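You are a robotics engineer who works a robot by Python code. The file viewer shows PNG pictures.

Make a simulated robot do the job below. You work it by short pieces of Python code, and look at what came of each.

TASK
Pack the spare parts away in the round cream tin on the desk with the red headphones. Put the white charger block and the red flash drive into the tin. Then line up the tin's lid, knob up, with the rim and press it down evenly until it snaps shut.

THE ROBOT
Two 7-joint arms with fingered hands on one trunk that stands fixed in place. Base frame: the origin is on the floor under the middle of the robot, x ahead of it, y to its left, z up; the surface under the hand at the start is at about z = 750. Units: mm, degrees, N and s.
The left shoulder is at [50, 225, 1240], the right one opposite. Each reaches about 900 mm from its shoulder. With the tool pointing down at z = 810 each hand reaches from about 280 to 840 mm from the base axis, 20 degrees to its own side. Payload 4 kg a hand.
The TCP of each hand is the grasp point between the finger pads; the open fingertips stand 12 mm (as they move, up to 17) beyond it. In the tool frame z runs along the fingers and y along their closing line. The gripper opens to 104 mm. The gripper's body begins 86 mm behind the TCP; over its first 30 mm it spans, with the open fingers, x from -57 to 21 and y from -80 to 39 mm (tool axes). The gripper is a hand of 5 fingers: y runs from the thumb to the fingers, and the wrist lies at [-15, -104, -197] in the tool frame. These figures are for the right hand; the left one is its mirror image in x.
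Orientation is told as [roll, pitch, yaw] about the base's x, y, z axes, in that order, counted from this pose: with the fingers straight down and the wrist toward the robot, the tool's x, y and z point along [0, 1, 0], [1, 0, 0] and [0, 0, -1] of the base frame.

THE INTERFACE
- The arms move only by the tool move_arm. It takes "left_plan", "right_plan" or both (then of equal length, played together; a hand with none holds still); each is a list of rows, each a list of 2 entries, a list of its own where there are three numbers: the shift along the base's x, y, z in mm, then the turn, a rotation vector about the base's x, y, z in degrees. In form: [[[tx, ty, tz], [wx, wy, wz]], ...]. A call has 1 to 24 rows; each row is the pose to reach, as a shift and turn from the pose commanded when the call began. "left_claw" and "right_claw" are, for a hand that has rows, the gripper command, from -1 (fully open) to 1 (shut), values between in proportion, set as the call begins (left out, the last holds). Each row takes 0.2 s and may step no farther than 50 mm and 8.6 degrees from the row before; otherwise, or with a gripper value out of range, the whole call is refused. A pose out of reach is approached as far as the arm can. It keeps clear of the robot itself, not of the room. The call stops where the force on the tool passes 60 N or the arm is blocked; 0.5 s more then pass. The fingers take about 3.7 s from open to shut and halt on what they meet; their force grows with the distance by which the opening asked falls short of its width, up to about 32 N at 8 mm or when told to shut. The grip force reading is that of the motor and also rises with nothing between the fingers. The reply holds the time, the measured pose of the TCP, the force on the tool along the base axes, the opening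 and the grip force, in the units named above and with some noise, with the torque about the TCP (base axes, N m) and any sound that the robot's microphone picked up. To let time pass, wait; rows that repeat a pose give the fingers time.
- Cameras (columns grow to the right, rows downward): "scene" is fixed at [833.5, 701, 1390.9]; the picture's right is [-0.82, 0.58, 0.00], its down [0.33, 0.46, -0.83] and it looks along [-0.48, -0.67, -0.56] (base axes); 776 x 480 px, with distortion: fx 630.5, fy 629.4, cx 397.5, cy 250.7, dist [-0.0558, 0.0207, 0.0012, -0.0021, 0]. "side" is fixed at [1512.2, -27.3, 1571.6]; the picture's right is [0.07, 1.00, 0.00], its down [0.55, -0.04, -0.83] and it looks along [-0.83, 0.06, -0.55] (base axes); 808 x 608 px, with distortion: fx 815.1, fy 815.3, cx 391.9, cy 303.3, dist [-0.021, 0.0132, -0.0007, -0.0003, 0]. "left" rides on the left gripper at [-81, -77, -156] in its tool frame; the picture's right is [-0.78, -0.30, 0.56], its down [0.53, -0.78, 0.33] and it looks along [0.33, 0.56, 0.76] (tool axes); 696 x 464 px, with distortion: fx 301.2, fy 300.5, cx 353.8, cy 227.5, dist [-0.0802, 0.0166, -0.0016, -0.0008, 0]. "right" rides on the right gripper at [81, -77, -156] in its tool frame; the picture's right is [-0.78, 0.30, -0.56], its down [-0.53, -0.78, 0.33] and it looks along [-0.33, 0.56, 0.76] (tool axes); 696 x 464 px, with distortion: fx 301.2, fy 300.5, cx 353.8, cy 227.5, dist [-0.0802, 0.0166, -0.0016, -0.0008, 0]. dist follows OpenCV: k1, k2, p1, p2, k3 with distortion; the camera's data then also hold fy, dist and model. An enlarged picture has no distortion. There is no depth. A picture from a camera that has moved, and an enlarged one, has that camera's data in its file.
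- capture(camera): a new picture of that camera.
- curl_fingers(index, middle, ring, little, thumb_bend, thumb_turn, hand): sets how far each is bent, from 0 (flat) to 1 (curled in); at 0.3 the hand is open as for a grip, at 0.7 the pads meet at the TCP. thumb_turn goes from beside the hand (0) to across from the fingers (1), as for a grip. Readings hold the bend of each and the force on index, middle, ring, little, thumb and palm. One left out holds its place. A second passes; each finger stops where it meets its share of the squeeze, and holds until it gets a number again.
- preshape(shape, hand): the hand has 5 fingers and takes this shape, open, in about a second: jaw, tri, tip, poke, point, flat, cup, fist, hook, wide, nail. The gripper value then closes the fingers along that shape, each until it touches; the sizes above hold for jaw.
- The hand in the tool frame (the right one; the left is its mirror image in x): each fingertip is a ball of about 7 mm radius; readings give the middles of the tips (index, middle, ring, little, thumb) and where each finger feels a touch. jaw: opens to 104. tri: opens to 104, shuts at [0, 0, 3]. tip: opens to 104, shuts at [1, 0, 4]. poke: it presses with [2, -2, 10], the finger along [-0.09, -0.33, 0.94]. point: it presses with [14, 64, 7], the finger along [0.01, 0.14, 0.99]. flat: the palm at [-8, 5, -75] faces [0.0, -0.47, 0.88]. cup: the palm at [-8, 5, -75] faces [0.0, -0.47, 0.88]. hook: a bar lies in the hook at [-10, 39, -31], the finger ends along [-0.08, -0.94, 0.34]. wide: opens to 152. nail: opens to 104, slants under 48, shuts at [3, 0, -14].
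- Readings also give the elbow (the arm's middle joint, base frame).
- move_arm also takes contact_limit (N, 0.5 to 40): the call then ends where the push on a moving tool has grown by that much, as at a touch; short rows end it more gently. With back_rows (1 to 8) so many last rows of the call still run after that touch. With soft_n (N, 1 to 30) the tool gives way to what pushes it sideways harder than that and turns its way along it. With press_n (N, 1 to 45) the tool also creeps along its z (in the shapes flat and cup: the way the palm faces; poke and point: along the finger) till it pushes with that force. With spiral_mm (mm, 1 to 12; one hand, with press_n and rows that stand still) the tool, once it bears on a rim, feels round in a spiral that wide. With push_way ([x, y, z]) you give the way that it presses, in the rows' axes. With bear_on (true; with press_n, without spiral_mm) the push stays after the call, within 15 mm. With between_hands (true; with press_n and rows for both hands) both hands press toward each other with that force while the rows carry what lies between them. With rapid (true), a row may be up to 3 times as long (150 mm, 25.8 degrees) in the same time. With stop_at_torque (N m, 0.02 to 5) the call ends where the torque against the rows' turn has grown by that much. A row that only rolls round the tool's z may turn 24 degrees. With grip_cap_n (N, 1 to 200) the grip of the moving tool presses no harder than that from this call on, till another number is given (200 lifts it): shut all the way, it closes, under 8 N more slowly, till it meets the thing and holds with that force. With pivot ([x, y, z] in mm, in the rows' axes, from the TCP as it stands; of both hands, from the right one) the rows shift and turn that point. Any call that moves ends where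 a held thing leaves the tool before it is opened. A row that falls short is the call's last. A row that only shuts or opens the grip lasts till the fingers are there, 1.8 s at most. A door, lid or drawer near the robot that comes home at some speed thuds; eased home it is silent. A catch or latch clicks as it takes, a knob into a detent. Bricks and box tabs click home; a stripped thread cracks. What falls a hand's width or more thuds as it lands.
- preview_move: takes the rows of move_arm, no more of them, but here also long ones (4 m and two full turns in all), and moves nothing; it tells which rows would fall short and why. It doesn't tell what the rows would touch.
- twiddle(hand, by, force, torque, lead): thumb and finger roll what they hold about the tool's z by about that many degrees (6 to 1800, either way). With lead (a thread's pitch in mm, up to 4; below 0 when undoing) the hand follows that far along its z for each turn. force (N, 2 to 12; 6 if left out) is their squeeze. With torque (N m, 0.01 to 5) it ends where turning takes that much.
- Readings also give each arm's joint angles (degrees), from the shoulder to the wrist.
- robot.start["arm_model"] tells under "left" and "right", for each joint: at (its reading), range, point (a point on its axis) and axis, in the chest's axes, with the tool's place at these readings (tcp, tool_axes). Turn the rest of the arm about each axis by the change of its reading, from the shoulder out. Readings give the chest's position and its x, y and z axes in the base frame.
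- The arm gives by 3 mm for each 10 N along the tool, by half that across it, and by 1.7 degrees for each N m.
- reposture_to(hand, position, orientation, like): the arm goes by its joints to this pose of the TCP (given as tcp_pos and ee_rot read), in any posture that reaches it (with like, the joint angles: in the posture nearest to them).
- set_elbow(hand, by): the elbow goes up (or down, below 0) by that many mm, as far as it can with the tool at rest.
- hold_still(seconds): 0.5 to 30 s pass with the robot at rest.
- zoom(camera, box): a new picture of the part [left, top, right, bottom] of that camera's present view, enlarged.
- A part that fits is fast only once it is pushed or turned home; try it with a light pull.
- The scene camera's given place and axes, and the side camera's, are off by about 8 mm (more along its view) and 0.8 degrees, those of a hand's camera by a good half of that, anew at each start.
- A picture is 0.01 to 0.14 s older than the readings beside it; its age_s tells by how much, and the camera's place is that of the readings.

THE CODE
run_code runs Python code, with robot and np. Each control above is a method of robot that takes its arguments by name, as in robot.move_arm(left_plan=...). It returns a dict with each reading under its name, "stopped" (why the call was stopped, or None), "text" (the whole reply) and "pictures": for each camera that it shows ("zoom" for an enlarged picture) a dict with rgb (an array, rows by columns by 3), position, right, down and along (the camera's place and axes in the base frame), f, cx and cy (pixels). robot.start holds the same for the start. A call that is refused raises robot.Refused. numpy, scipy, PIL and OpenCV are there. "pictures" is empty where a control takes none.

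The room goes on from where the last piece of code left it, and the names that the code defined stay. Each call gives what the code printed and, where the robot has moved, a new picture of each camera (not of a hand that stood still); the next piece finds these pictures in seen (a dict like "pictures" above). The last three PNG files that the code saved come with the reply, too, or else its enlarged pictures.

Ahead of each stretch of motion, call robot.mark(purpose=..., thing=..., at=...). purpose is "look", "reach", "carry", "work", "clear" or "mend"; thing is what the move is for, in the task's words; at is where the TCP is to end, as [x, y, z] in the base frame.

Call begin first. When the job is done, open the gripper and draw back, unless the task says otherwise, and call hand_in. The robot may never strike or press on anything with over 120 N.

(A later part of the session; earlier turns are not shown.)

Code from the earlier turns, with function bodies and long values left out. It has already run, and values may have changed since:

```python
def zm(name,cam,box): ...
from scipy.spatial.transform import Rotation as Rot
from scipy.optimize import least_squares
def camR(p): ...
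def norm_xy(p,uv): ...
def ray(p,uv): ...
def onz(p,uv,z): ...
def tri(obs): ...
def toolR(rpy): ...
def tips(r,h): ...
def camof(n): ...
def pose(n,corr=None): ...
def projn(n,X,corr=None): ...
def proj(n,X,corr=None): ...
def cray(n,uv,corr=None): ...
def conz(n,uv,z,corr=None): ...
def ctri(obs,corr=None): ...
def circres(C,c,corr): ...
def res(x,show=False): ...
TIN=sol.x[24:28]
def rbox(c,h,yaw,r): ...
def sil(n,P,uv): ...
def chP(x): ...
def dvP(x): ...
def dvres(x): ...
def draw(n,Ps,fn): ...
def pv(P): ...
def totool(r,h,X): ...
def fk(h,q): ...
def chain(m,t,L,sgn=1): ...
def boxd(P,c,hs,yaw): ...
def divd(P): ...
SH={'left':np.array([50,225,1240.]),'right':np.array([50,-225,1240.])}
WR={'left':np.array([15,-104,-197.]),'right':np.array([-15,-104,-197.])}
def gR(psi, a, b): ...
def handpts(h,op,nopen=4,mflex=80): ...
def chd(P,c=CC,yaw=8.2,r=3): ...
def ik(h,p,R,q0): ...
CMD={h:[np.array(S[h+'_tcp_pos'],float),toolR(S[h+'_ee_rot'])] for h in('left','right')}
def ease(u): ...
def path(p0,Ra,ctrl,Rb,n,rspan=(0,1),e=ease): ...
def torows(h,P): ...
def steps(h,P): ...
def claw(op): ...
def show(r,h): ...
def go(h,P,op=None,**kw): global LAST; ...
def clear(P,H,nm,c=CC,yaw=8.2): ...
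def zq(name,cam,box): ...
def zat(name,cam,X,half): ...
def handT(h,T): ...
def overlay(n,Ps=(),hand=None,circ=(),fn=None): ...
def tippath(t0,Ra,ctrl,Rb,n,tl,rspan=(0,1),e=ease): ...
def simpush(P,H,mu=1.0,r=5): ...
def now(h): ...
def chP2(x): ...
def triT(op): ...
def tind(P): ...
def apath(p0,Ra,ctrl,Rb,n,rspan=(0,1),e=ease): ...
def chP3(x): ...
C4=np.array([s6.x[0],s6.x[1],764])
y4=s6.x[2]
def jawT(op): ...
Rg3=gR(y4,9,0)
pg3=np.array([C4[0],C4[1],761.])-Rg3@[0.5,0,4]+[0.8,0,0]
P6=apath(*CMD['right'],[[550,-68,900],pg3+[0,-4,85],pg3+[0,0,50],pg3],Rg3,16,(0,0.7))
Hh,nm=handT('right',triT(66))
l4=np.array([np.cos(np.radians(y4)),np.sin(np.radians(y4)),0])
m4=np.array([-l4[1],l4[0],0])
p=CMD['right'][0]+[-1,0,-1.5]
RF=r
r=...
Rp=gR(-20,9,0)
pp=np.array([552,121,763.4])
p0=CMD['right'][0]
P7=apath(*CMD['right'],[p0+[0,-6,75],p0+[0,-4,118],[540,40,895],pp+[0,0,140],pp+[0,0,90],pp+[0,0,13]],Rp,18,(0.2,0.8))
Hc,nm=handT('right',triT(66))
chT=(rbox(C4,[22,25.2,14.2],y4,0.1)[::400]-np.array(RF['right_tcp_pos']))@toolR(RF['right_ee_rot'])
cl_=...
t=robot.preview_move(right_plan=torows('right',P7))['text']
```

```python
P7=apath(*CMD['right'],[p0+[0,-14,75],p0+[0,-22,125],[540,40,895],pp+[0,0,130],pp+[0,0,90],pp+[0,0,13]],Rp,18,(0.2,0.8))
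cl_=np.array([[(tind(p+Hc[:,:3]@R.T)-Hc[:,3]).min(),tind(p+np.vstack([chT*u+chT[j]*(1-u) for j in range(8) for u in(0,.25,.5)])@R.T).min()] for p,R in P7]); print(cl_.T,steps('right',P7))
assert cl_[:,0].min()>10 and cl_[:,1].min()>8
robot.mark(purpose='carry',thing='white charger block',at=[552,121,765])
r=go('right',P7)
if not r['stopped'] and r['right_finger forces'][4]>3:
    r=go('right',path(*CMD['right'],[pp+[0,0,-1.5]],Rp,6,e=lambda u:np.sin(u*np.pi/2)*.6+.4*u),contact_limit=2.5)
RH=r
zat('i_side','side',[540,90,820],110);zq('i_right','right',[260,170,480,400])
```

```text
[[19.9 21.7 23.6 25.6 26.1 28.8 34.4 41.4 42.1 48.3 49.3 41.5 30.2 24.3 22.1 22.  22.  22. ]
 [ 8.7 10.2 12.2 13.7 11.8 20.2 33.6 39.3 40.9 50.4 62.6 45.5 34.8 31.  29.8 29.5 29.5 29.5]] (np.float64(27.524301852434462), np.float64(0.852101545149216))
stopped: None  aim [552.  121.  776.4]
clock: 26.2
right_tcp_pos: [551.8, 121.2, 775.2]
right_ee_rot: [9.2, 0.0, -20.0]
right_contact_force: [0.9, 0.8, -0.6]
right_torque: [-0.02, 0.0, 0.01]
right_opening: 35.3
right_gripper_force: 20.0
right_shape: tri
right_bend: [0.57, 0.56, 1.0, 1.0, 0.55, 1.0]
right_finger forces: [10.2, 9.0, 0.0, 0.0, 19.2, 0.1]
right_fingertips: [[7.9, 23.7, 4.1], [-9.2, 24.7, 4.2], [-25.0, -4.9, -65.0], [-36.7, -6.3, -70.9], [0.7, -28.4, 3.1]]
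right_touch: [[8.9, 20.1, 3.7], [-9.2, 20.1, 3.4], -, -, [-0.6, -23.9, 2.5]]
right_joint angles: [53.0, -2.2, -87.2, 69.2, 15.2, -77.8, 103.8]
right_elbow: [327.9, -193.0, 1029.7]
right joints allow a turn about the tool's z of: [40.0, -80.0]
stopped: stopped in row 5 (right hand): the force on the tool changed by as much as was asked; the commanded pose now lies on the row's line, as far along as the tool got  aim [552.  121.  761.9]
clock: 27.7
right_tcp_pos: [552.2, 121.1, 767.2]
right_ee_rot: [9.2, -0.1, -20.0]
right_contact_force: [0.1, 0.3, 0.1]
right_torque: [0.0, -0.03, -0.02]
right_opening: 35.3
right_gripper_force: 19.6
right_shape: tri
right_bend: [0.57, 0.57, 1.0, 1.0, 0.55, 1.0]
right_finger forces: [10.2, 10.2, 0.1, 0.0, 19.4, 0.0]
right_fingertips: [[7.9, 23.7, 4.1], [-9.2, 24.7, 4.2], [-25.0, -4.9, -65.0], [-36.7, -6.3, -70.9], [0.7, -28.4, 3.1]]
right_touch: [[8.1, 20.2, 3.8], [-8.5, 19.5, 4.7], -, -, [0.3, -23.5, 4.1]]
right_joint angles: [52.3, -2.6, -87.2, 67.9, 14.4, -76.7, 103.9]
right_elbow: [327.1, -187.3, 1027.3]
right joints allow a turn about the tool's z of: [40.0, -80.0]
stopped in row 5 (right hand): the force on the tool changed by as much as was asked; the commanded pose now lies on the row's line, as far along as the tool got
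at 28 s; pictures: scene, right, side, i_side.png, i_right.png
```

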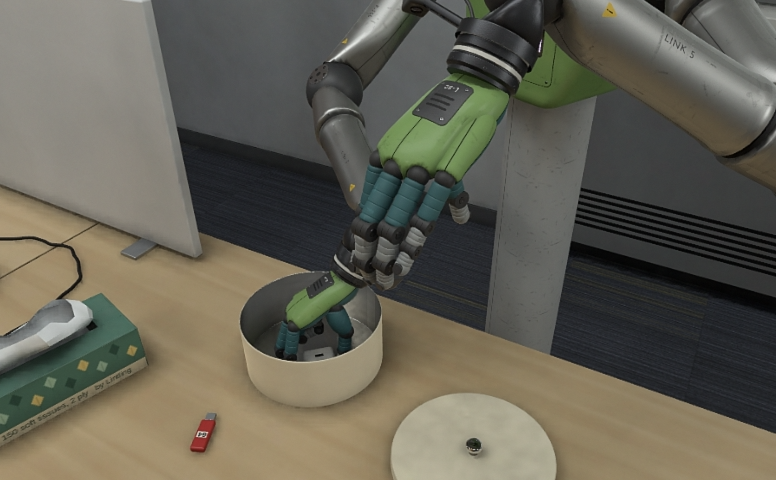

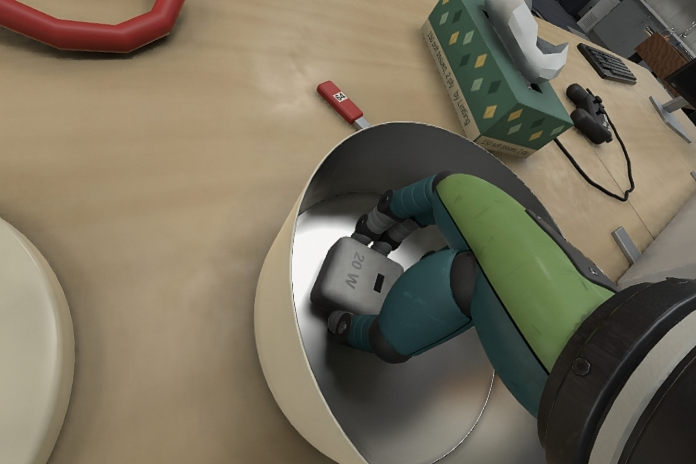

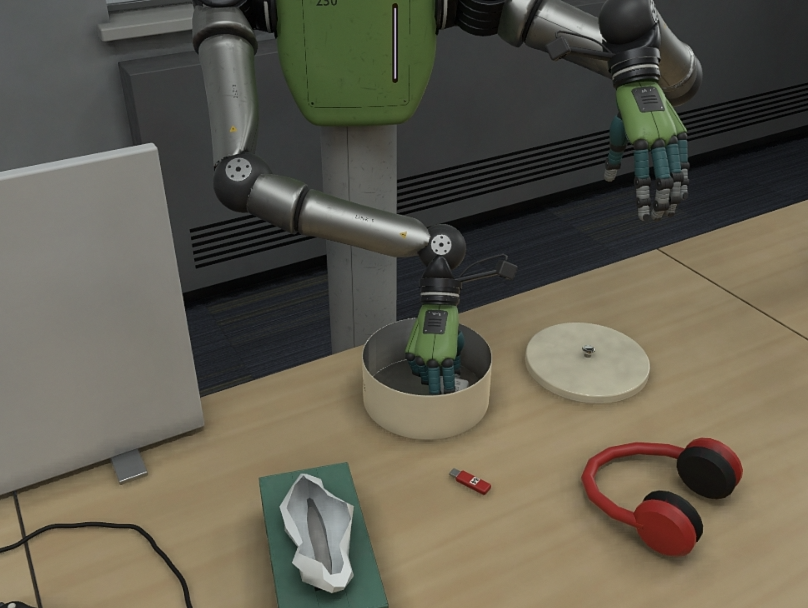

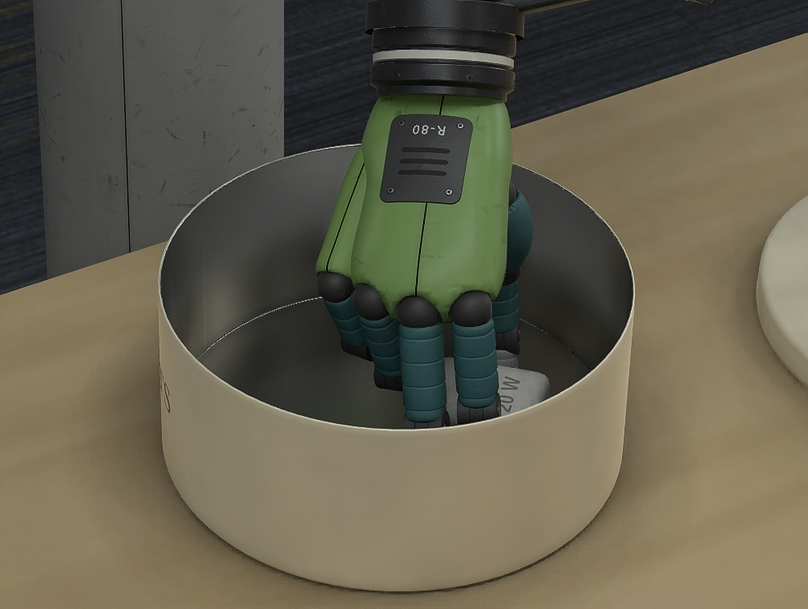

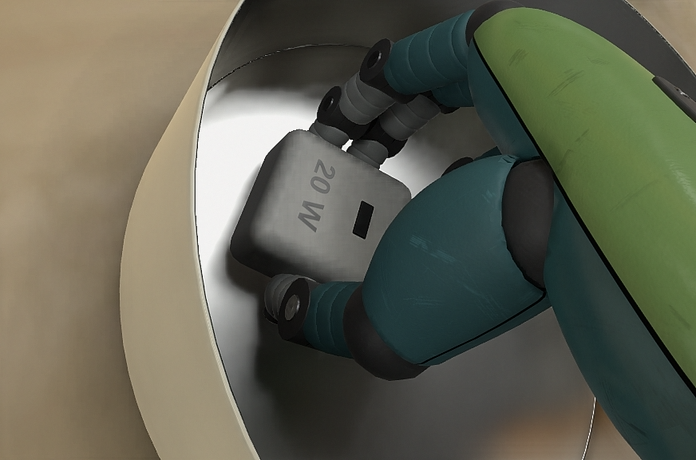

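```python
p0,Ra=CMD['right']; ppark=np.array([505,-120,890.]); Rpark=gR(40,0,0)
P8=apath(p0,Ra,[p0+[0,0,90],p0+[-4,-6,150],[525,10,915],ppark],Rpark,18,(0.25,1))
Hc,nm=handT('right',triT(62))
cl_=np.array([[(tind(p+Hc[:,:3]@R.T)-Hc[:,3]).min(),(divd(p+Hc[:,:3]@R.T)-Hc[:,3]).min()] for p,R in P8]); print(cl_.T,steps('right',P8))
assert cl_.min()>15
robot.mark(purpose='clear',thing='white charger block',at=ppark.tolist())
r=go('right',[(p0,Ra)],op=60)
assert max(r['right_finger forces'])<1
r=go('right',P8); RI=r
zat('j_scene','scene',[540,90,800],110);zat('j_right','right',[540,85,815],170)
overlay('j_right',circ=[TIN],fn='j_right.png');overlay('j_scene',circ=[TIN],fn='j_scene.png')
```

```text
[[ 22.8  22.8  22.9  25.   28.4  40.1  55.4  65.8  64.8  57.7  57.9  57.9  59.8  65.5  72.9  79.9  84.9  86.8]
 [296.4 296.3 296.1 295.1 292.4 285.8 272.5 252.2 228.4 204.4 181.6 161.  143.  127.4 114.1 103.8  97.3  95.1]] (np.float64(28.368163078094085), np.float64(6.714926899917018))
stopped: None  aim [552.2 121.1 767.2]
clock: 29.4
right_tcp_pos: [552.2, 121.1, 767.3]
right_ee_rot: [9.2, 0.0, -20.0]
right_contact_force: [0.4, 0.6, 0.3]
right_mean force: [-0.03, 0.11, 0.38]
right_torque: [-0.02, -0.01, 0.01]
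right_opening: 62.3
right_gripper_force: 0.1
right_shape: tri
right_bend: [0.47, 0.44, 0.95, 0.97, 0.46, 1.0]
right_finger forces: [0.1, 0.5, 0.2, 0.0, 0.0, 0.0]
right_fingertips: [[9.3, 37.0, 3.8], [-9.4, 41.5, 4.0], [-25.2, -6.9, -55.9], [-36.8, -7.9, -63.6], [0.4, -38.2, 3.8]]
right_touch: [-, [-12.7, 40.8, 11.6], -, -, -]
right_joint angles: [52.3, -2.6, -87.2, 67.9, 14.4, -76.7, 103.9]
right_elbow: [327.1, -187.3, 1027.3]
right joints allow a turn about the tool's z of: [40.0, -80.0]
stopped: None  aim [ 505. -120.  890.]
clock: 33.3
right_tcp_pos: [502.9, -119.2, 891.3]
right_ee_rot: [0.1, 0.0, 39.9]
right_contact_force: [0.7, 0.1, -0.8]
right_torque: [0.02, -0.04, -0.03]
right_opening: 60.5
right_gripper_force: 0.0
right_shape: tri
right_bend: [0.47, 0.47, 0.95, 0.96, 0.46, 1.0]
right_finger forces: [0.0, 0.1, 0.0, 0.1, 0.0, 0.0]
right_fingertips: [[9.3, 37.0, 3.8], [-9.4, 37.0, 3.8], [-25.2, -6.9, -55.9], [-36.2, -9.3, -61.6], [0.4, -38.2, 3.8]]
right_joint angles: [68.0, 50.0, -89.5, 112.0, 51.4, -47.3, 32.6]
right_elbow: [271.9, -480.7, 1150.1]
right joints allow a turn about the tool's z of: [140.0, -190.0]
at 33 s; pictures: scene, right, side, j_right.png, j_scene.png
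```

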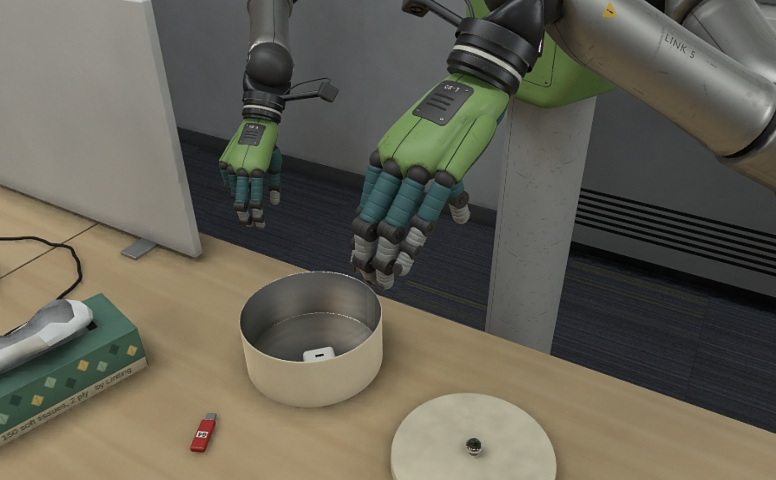

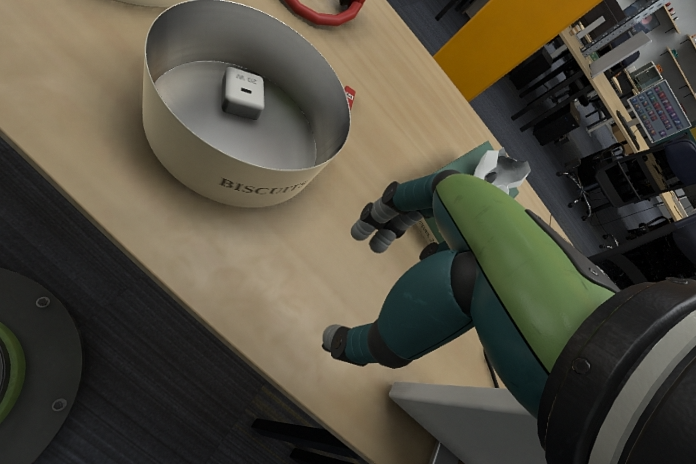

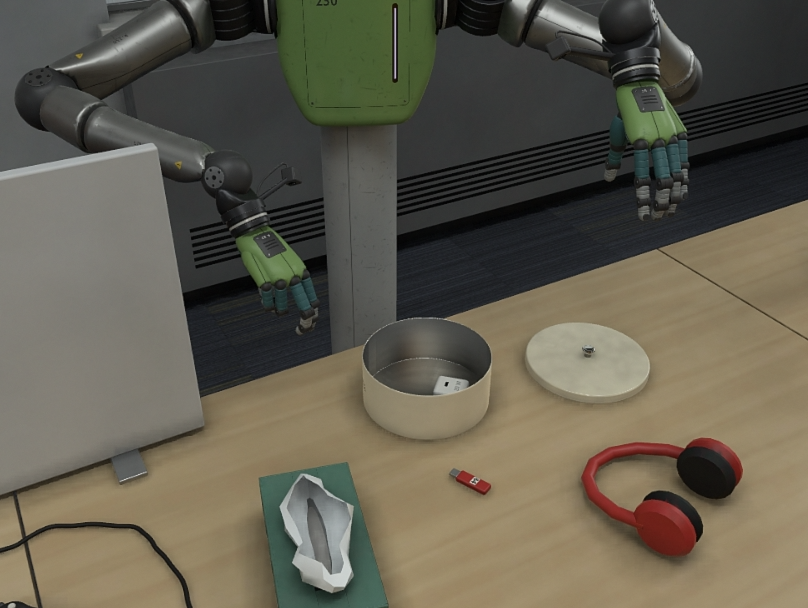

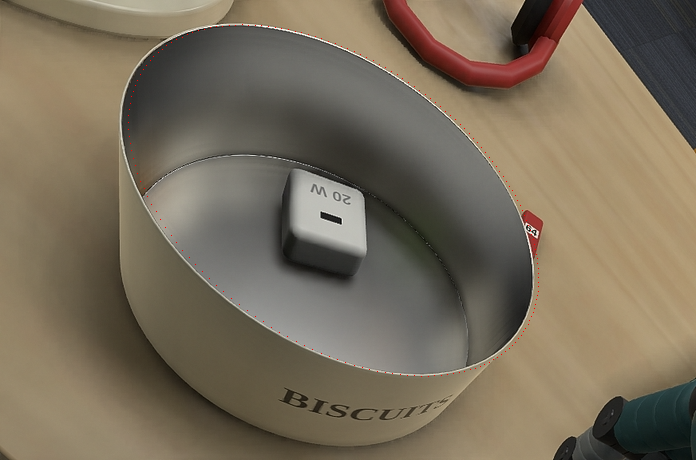

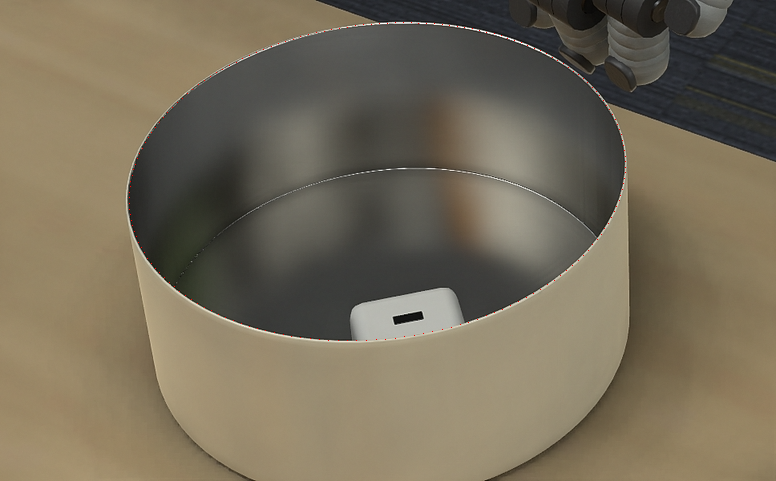

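```python
FD={'fd_side':[(330,206),(420,249),(520,298),(610,345),(617,378),(590,420),(550,457),(470,422),(370,371),(268,317),(259,290)],
'fd_scene':[(365,150),(335,220),(300,298),(279,352),(290,378),(335,384),(382,384),(420,295),(450,225),(468,175)],
'fd_right':[(270,100),(320,103),(372,110),(390,170),(402,250),(411,312),(297,314),(284,240),(273,170)],
'fd_left':[(150,163),(290,172),(435,184),(415,285),(280,273),(135,259),(121,242),(131,205)]}
def fdP(x): return rbox([x[0],x[1],x[3]+x[6]/2],[x[4]/2,x[5]/2,x[6]/2],x[2],3)
s7=least_squares(lambda x:np.concatenate([sil(n,fdP(x),uv) for n,uv in FD.items()]),[729,134,50,750,46,18,9],diff_step=1e-4); print(s7.x,np.abs(s7.fun).max()); FDX=s7.x
lf=np.array([np.cos(np.radians(FDX[2])),np.sin(np.radians(FDX[2])),0]); nf=np.array([lf[1],-lf[0],0])
FC=np.array([FDX[0],FDX[1],754])-lf*3
Rf=gR(FDX[2]-90,7,0); pf=FC-Rf@[-3,0,-10]; print(pf,np.linalg.norm(pf+Rf@WR['left']-SH['left']))
ppre=pf-Rf[:,2]*42
P9=apath(*CMD['left'],[[640,270,1020],ppre-Rf[:,2]*110,ppre],Rf,17,(0,0.85)); print(steps('left',P9))
Hl,nml=handpts('left',104,1)
print(np.array([(tind(p+Hl[:,:3]@R.T)-Hl[:,3]).min() for p,R in P9+[(pf,Rf)]]))
print(robot.preview_move(left_plan=torows('left',P9+[(pf,Rf)]))['text'])
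```

```text
[729.  133.1  50.  749.1  48.2  18.7   9.3] 0.4410117283982514
[729.8 134.  744.4] 665.6074045160211
(np.float64(38.058115984014016), np.float64(5.016083405155802))
[298.9 289.5 274.8 255.7 233.1 207.8 180.9 153.1 125.6  99.4  76.5  60.   53.4  51.3  50.4  49.9  50.3  38. ]
every row is in reach
left fingertips at the last pose, as now bent (base frame): [[771.0, 91.0, 741.0], [782.0, 103.0, 742.0], [793.0, 115.0, 748.0], [799.0, 127.0, 769.0], [685.0, 171.0, 743.0]]
at 33 s; pictures: scene, side
```

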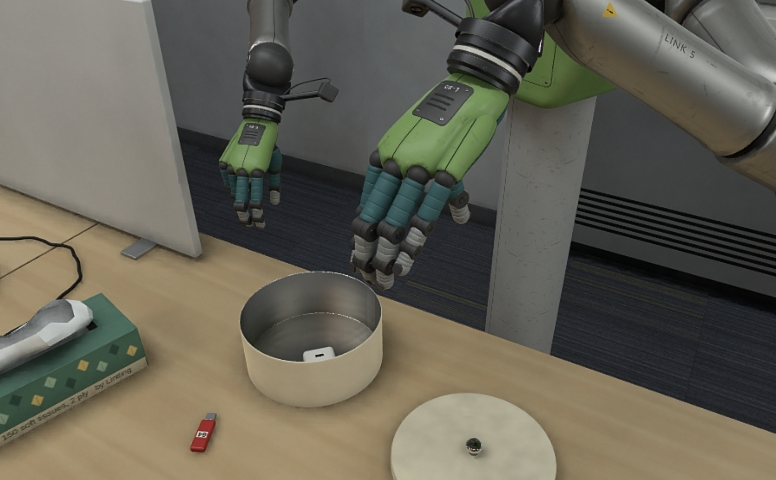

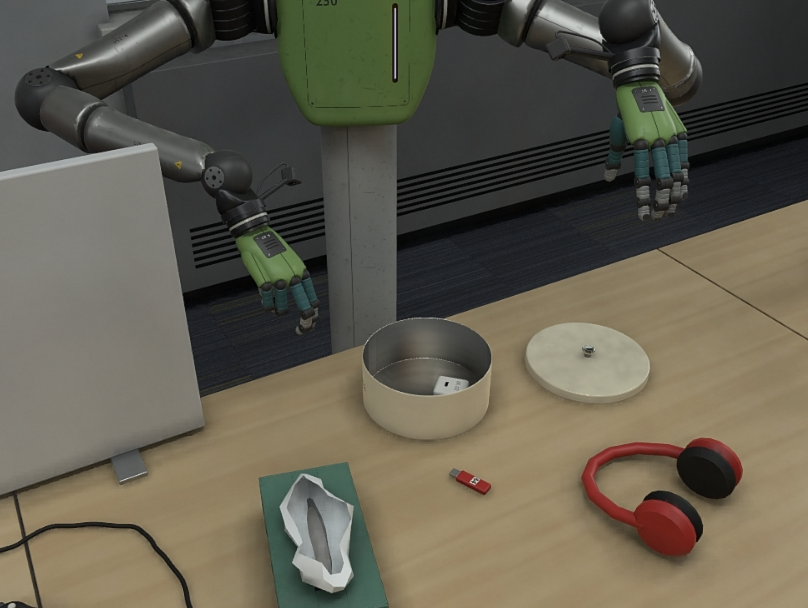

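```python
robot.mark(purpose='reach',thing='red flash drive',at=pf.round(0).tolist())
r=robot.preshape(shape='nail',hand='left'); print(r['left_fingertips'])
r=go('left',P9,op=30); RJ=r
print((tips(r,'left')-FC)@np.array([lf,nf,[0,0,1]]).T)
zat('k_side','side',[728,133,785],60);zat('k_scene','scene',[728,133,785],70);zat('k_left','left',[728,133,775],100)
for n in('k_side','k_scene','k_left'): overlay(n,[fdP(FDX)],(tips(r,'left')[[0,4]],[7,7]),fn=n+'.png')
```

```text
[[-0.6, 57.4, 3.4], [9.2, -3.1, -43.1], [25.2, -6.7, -49.5], [37.0, -9.4, -55.8], [0.1, -59.3, 2.4]]
stopped: None  aim [726.5 130.1 786.1]
clock: 38.1
left_tcp_pos: [726.1, 128.0, 786.9]
left_ee_rot: [7.0, 0.2, -39.7]
left_contact_force: [0.2, -0.1, 0.4]
left_torque: [0.0, -0.01, 0.02]
left_opening: 29.8
left_gripper_force: 0.0
left_shape: nail
left_bend: [0.7, 0.93, 0.95, 0.96, 0.5, 1.0]
left_finger forces: [0.0, 0.0, 0.0, 0.0, 0.0, 0.0]
left_fingertips: [[-2.5, 23.1, -12.0], [9.4, -3.3, -47.1], [24.7, -7.0, -55.8], [36.2, -7.5, -61.8], [-0.9, -22.5, -15.1]]
left_joint angles: [53.8, 14.0, -52.7, 44.3, 55.0, -44.6, -23.9]
left_elbow: [334.3, 295.6, 1047.7]
left joints allow a turn about the tool's z of: [20.0, -90.0]
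[[ -6.6  24.2  44.4]
 [  0.8  -2.1  80.8]
 [ 14.9  -5.9  91.3]
 [ 25.6  -6.4  98.7]
 [ -5.6 -21.4  47.9]]
at 38 s; pictures: scene, left, side, k_side.png, k_scene.png, k_left.png
```

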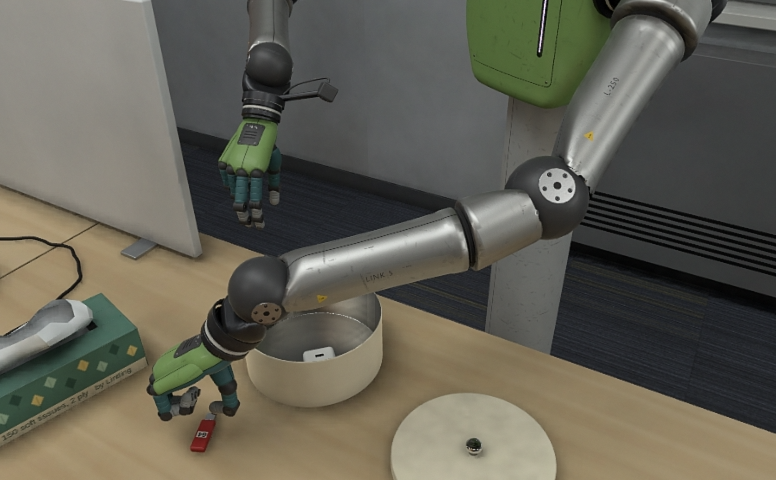

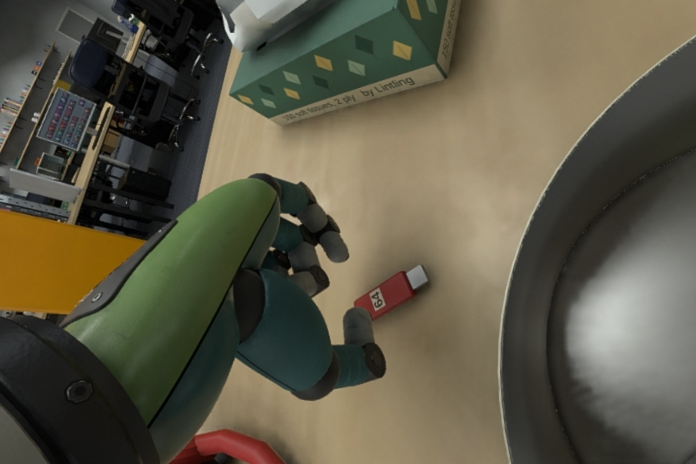

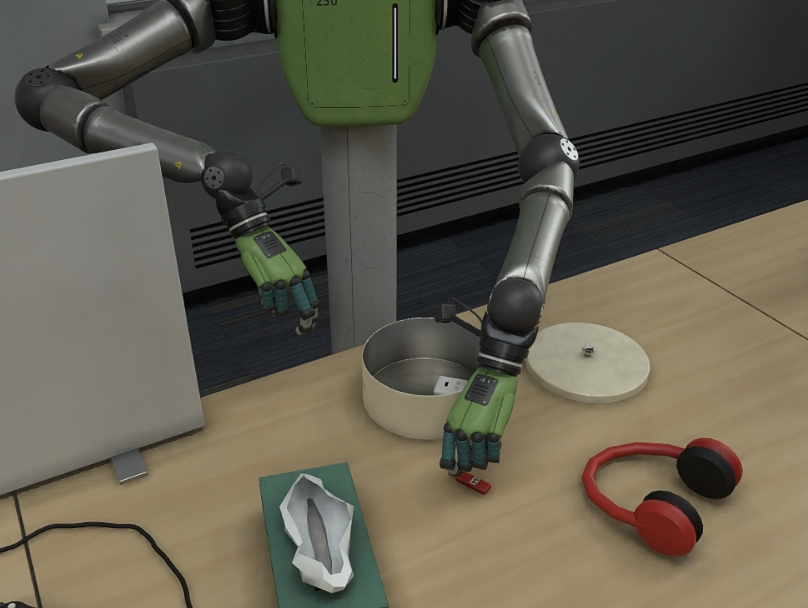

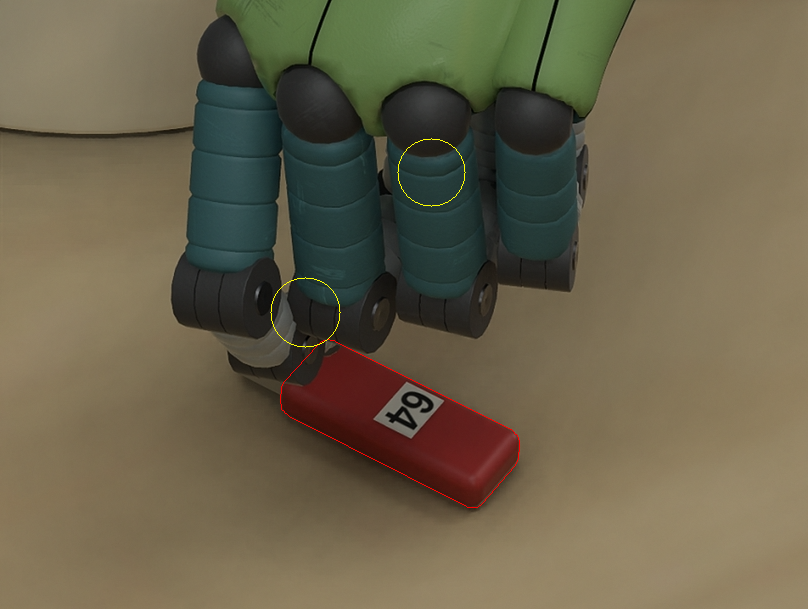

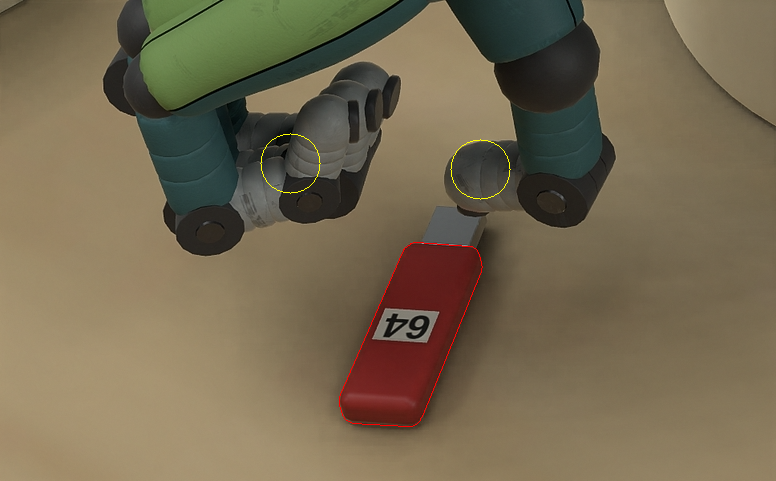

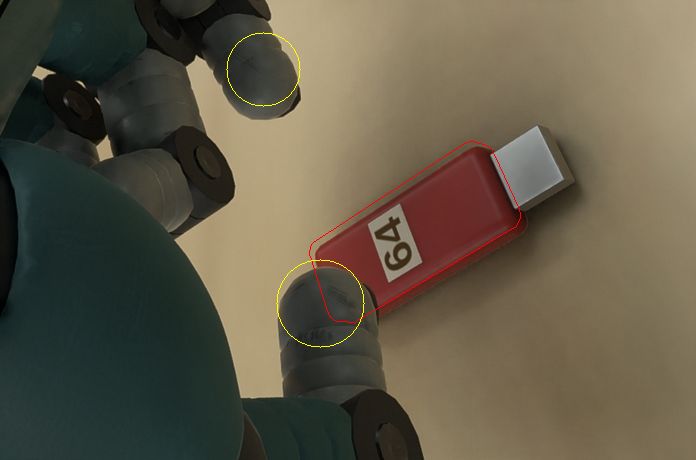

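```python
lab=conz('k_left',[(368,224),(398,204),(421,260),(390,282)],758.5).mean(0); dl=lab-[729.9,134.8,758.5]; print(dl)
T=np.array(RJ['left_fingertips']); mid=(T[0]+T[4])/2
err=np.array(RJ['left_tcp_pos'])-CMD['left'][0]; print(err)
tgt=FC+dl*0.8; tgt[2]=749.3+8.5+4.5
pd=tgt-Rf@mid-err*[0.7,0.7,0]; print(pd)
r=go('left',path(*CMD['left'],[pd],Rf,6))
r=go('left',[(pd,Rf)]*4,press_n=3); RK=r
print((tips(r,'left')-FC-dl)@np.array([lf,nf,[0,0,1]]).T)
zat('l_scene','scene',[728,133,765],60);zat('l_left','left',[728,133,760],90)
```

```text
[-1.4  0.2  0. ]
[-0.4 -2.1  0.8]
[728.2 135.2 749.1]
stopped: None  aim [728.2 135.2 749.1]
clock: 39.8
left_tcp_pos: [727.1, 134.9, 750.5]
left_ee_rot: [6.9, 0.2, -39.7]
left_contact_force: [-0.5, -0.3, -0.6]
left_torque: [-0.02, 0.02, -0.02]
left_opening: 29.8
left_gripper_force: 0.1
left_shape: nail
left_bend: [0.7, 0.93, 0.95, 0.96, 0.5, 1.0]
left_finger forces: [0.1, 0.1, 0.0, 0.0, 0.1, 0.1]
left_fingertips: [[-2.5, 23.1, -12.0], [9.4, -3.3, -47.1], [24.7, -7.0, -55.8], [36.2, -7.5, -61.8], [-0.9, -22.5, -15.1]]
left_joint angles: [53.4, 10.3, -51.3, 34.4, 58.3, -39.7, -32.0]
left_elbow: [335.5, 272.1, 1043.4]
left joints allow a turn about the tool's z of: [10.0, -80.0]
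stopped: None  aim [728.2 135.2 749.1]
clock: 40.9
left_tcp_pos: [727.7, 135.1, 745.7]
left_ee_rot: [7.0, 0.1, -40.1]
left_contact_force: [0.0, 0.3, 0.9]
left_mean force: [0.07, -0.19, -0.2]
left_torque: [-0.04, 0.02, 0.03]
left_opening: 29.8
left_gripper_force: 0.0
left_shape: nail
left_bend: [0.7, 0.93, 0.95, 0.96, 0.5, 1.0]
left_finger forces: [0.3, 0.0, 0.0, 0.0, 0.0, 0.1]
left_fingertips: [[-2.5, 23.1, -12.0], [9.4, -3.3, -47.1], [24.7, -7.0, -55.8], [36.2, -7.5, -61.8], [-0.9, -22.5, -15.1]]
left_touch: [[-6.6, 19.3, -5.6], -, -, -, -]
left_joint angles: [53.6, 9.6, -50.8, 32.3, 59.6, -39.0, -34.6]
left_elbow: [338.7, 268.6, 1042.9]
left joints allow a turn about the tool's z of: [10.0, -80.0]
[[  0.4  22.    3.3]
 [  8.   -4.3  39.6]
 [ 22.1  -7.9  50.1]
 [ 32.8  -8.4  57.5]
 [  1.7 -23.6   6.6]]
at 41 s; pictures: scene, left, side, l_scene.png, l_left.png
```

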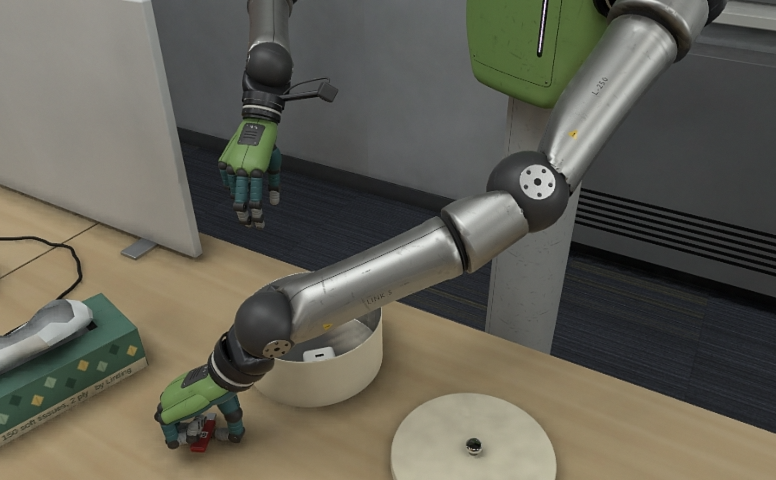

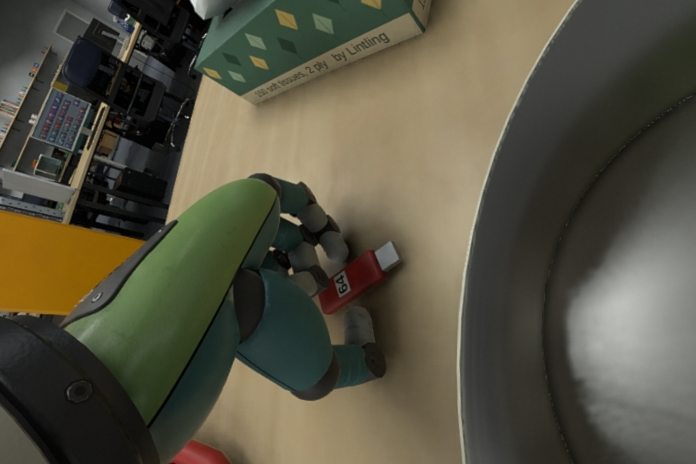

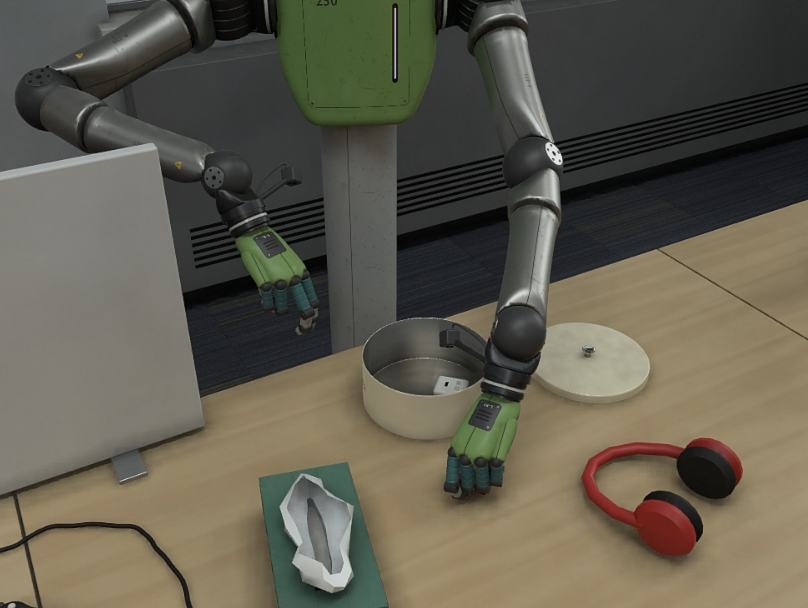

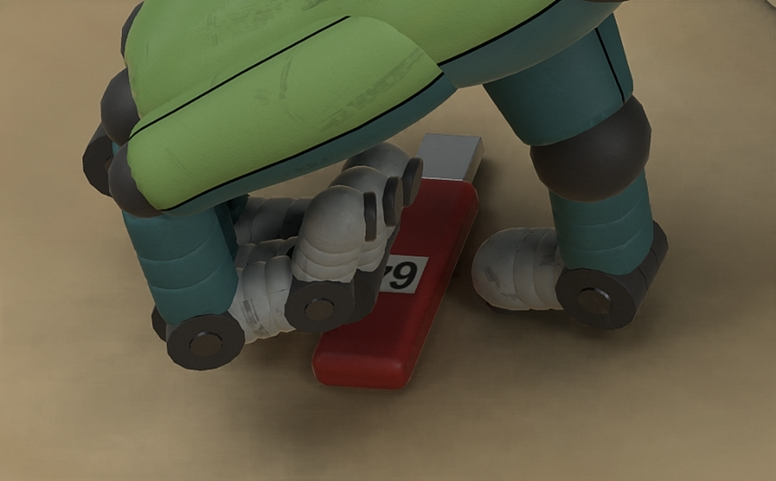

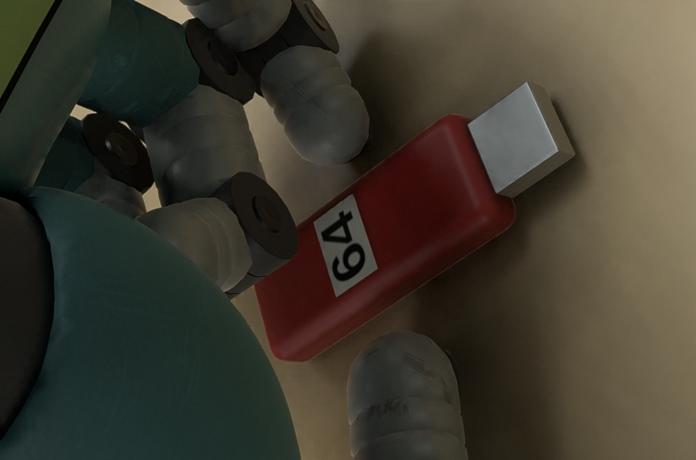

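```python
p0,Ra=CMD['left']; Rf2=Rot.from_rotvec(-lf*np.radians(2.5)).as_matrix()@Ra; print((Rf2@(T[4]-T[0]))[2],(Ra@(T[4]-T[0]))[2])
p1=p0+Ra@T[0]-Rf2@T[0]
r=go('left',path(p0,Ra,[p1],Rf2,2)+[(p1,Rf2)]*2,press_n=3)
r=go('left',[tuple(CMD['left'])]*8,op=0,grip_cap_n=6,press_n=3); RL=r
print((tips(r,'left')-FC-dl)@np.array([lf,nf,[0,0,1]]).T)
zat('m_scene','scene',[728,133,765],60);zat('m_left','left',[728,133,760],90);zat('m_side','side',[728,133,765],50)
```

```text
1.3595879663730215 3.3514660096582225
stopped: None  aim [728.1 134.8 744.7]
clock: 41.8
left_tcp_pos: [729.9, 134.4, 743.5]
left_ee_rot: [7.2, -2.6, -40.2]
left_contact_force: [-0.1, 0.0, 3.3]
left_mean force: [0.14, -0.47, 3.89]
left_torque: [0.01, 0.07, 0.01]
left_opening: 30.1
left_gripper_force: 0.0
left_shape: nail
left_bend: [0.7, 0.93, 0.95, 0.96, 0.5, 1.0]
left_finger forces: [1.1, 0.0, 0.0, 0.0, 2.8, 0.0]
left_fingertips: [[-1.9, 21.6, -15.4], [9.4, -3.3, -47.1], [24.7, -7.0, -55.8], [36.2, -7.5, -61.8], [-1.0, -21.7, -16.8]]
left_touch: [[-5.6, 18.4, -6.0], -, -, -, [-5.0, -24.3, -7.6]]
left_joint angles: [51.9, 10.7, -49.8, 34.4, 60.5, -36.7, -35.6]
left_elbow: [331.5, 275.1, 1036.6]
left joints allow a turn about the tool's z of: [10.0, 0.0]
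stopped: None  aim [729.9 134.4 743.5]
clock: 44.4
left_tcp_pos: [729.5, 134.0, 743.8]
left_ee_rot: [7.1, -2.5, -40.1]
left_contact_force: [-1.2, -0.1, 3.3]
left_mean force: [-0.71, 0.37, 3.14]
left_torque: [0.01, 0.01, -0.02]
left_opening: 14.9
left_gripper_force: 6.5
left_shape: nail
left_bend: [0.73, 1.0, 1.0, 1.0, 0.5, 1.0]
left_finger forces: [8.2, 0.0, 0.0, 0.0, 7.9, 0.0]
left_fingertips: [[-3.9, 14.3, -14.2], [8.2, -2.2, -58.0], [25.2, -4.2, -64.9], [37.7, -6.5, -69.5], [-3.2, -16.2, -15.7]]
left_touch: [[-2.4, 9.0, -10.7], -, -, -, [-0.8, -10.5, -12.0]]
left_joint angles: [51.9, 10.7, -49.9, 34.6, 60.2, -36.8, -35.3]
left_elbow: [331.5, 275.1, 1036.6]
left joints allow a turn about the tool's z of: [10.0, 0.0]
[[ -0.9  14.7   4. ]
 [  5.7  -3.7  48.2]
 [ 21.7  -6.1  57.1]
 [ 33.6  -8.6  63.1]
 [ -0.4 -15.8   4.3]]
at 44 s; pictures: scene, left, side, m_scene.png, m_left.png, m_side.png
```

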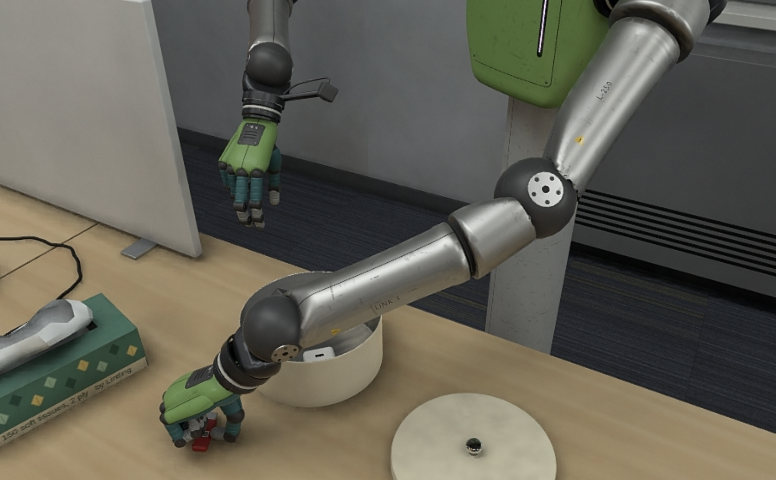

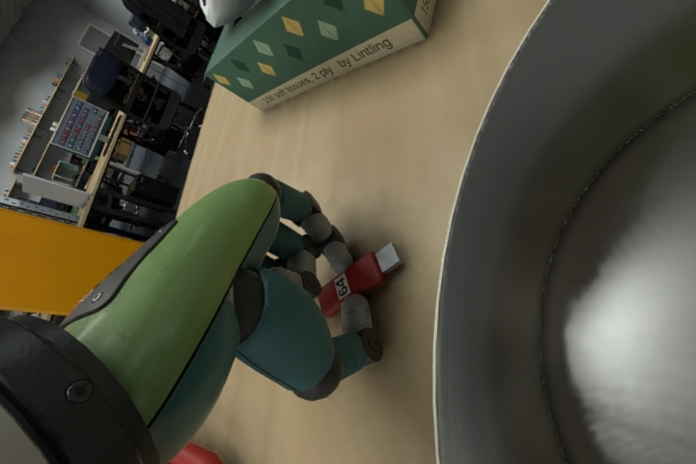

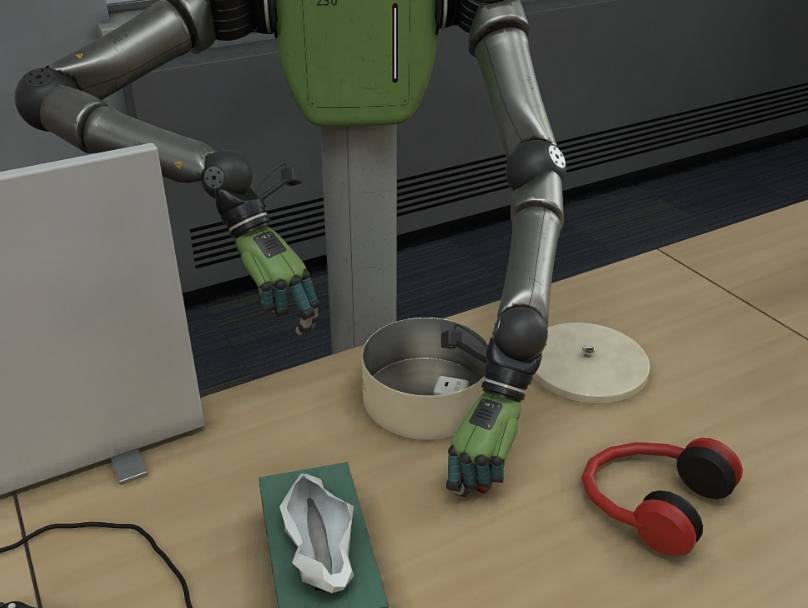

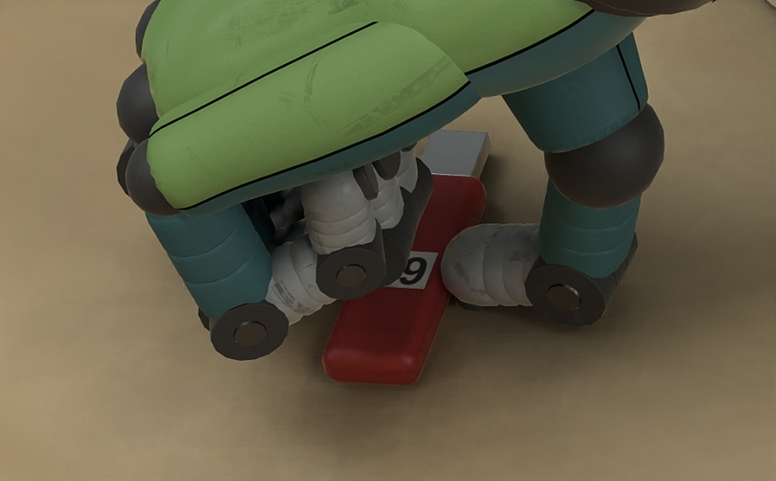

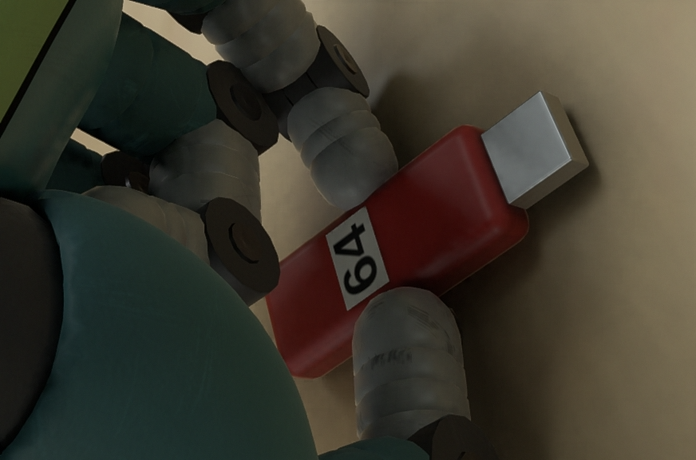

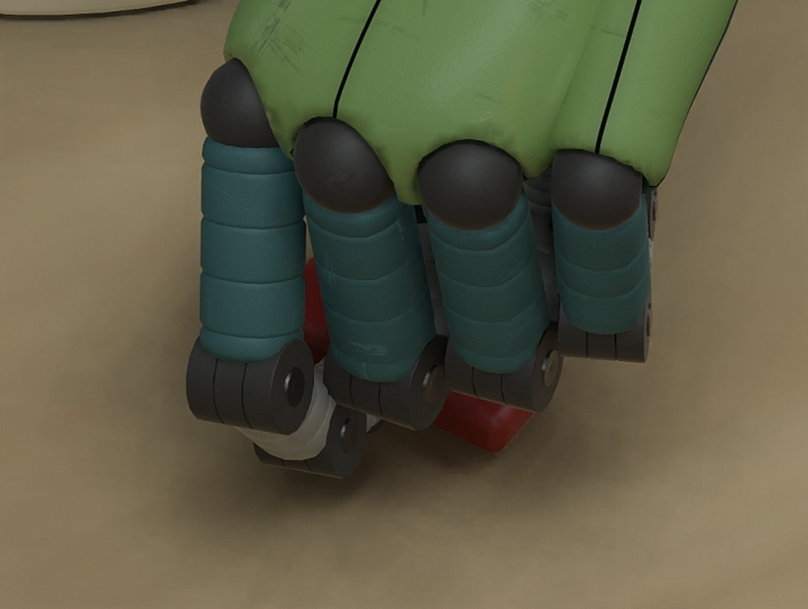

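```python
robot.mark(purpose='carry',thing='red flash drive',at=[530,48,748])
p0,Ra=CMD['left']
r=go('left',[(p0+[0,0,z],Ra) for z in(5,13,21,29)]); RM=r
zat('n_scene','scene',[728,133,785],60);zq('n_left','left',[270,200,450,360])
Hl,nml=handT('left',r['left_fingertips'])
CT=np.array([552,123,767.])
fdT=(np.array([FC+lf*s+nf*t+[0,0,z] for s in(-34,-10,10,28) for t in(-9,9) for z in(-5,4)])-np.array(RL['left_tcp_pos']))@toolR(RL['left_ee_rot'])
for dpsi in(0,15,30,45):
    R=Rot.from_euler('z',dpsi,degrees=True).as_matrix()@Ra; best=None
    for dx in range(-40,41,5):
        for dy in range(-60,1,5):
            p=np.array([TIN[0]+dx,TIN[1]+dy,747]); X=p+Hl[:,:3]@R.T; Y=p+fdT@R.T
            v=[(tind(X)-Hl[:,3]).min(),tind(Y).min(),(boxd(X,CT,np.array([22,25,14.5]),-20)-Hl[:,3]).min(),boxd(Y,CT,np.array([22,25,14.5]),-20).min()]
            if best is None or min(v)>min(best[0]): best=(v,p)
    print(dpsi,np.array(best[0]),best[1],ik('left',best[1],R,r['left_joint angles'])[0])
```

```text
stopped: None  aim [729.5 134.  772.8]
clock: 45.7
left_tcp_pos: [730.3, 135.4, 772.7]
left_ee_rot: [7.1, -2.5, -40.1]
left_contact_force: [-0.1, 1.2, 0.1]
left_torque: [-0.02, 0.01, 0.0]
left_opening: 14.6
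left_gripper_force: 6.1
left_shape: nail
left_bend: [0.73, 1.0, 1.0, 1.0, 0.5, 1.0]
left_finger forces: [5.9, 0.1, 0.0, 0.0, 5.9, 0.1]
left_fingertips: [[-3.9, 14.3, -14.2], [8.2, -2.2, -58.0], [25.2, -4.2, -64.9], [37.7, -6.5, -69.5], [-3.2, -16.2, -15.7]]
left_touch: [[-2.2, 8.3, -12.8], -, -, -, [-1.7, -10.0, -11.5]]
left_joint angles: [51.8, 14.0, -50.4, 42.7, 56.8, -40.7, -28.8]
left_elbow: [328.2, 294.4, 1035.5]
left joints allow a turn about the tool's z of: [20.0, -90.0]
0 [13.4 21.1 13.9 24.1] [519.2  55.6 747. ] [ 20.4  21.4 -44.8  94.1  20.  -54.8   3.4]
15 [14.6 20.7 11.4 26.2] [529.2  50.6 747. ] [ 17.3  14.1 -40.6  93.    4.4 -60.8  16.6]
30 [11.9 17.1 10.8 26.9] [539.2  45.6 747. ] [ 18.2   9.1 -41.1  89.8  -7.7 -67.1  32.3]
45 [11.3 15.8  8.9 23.1] [549.2  45.6 747. ] [ 22.2   6.5 -44.9  84.9 -14.2 -75.1  49.2]
at 46 s; pictures: scene, left, side, n_scene.png, n_left.png
```

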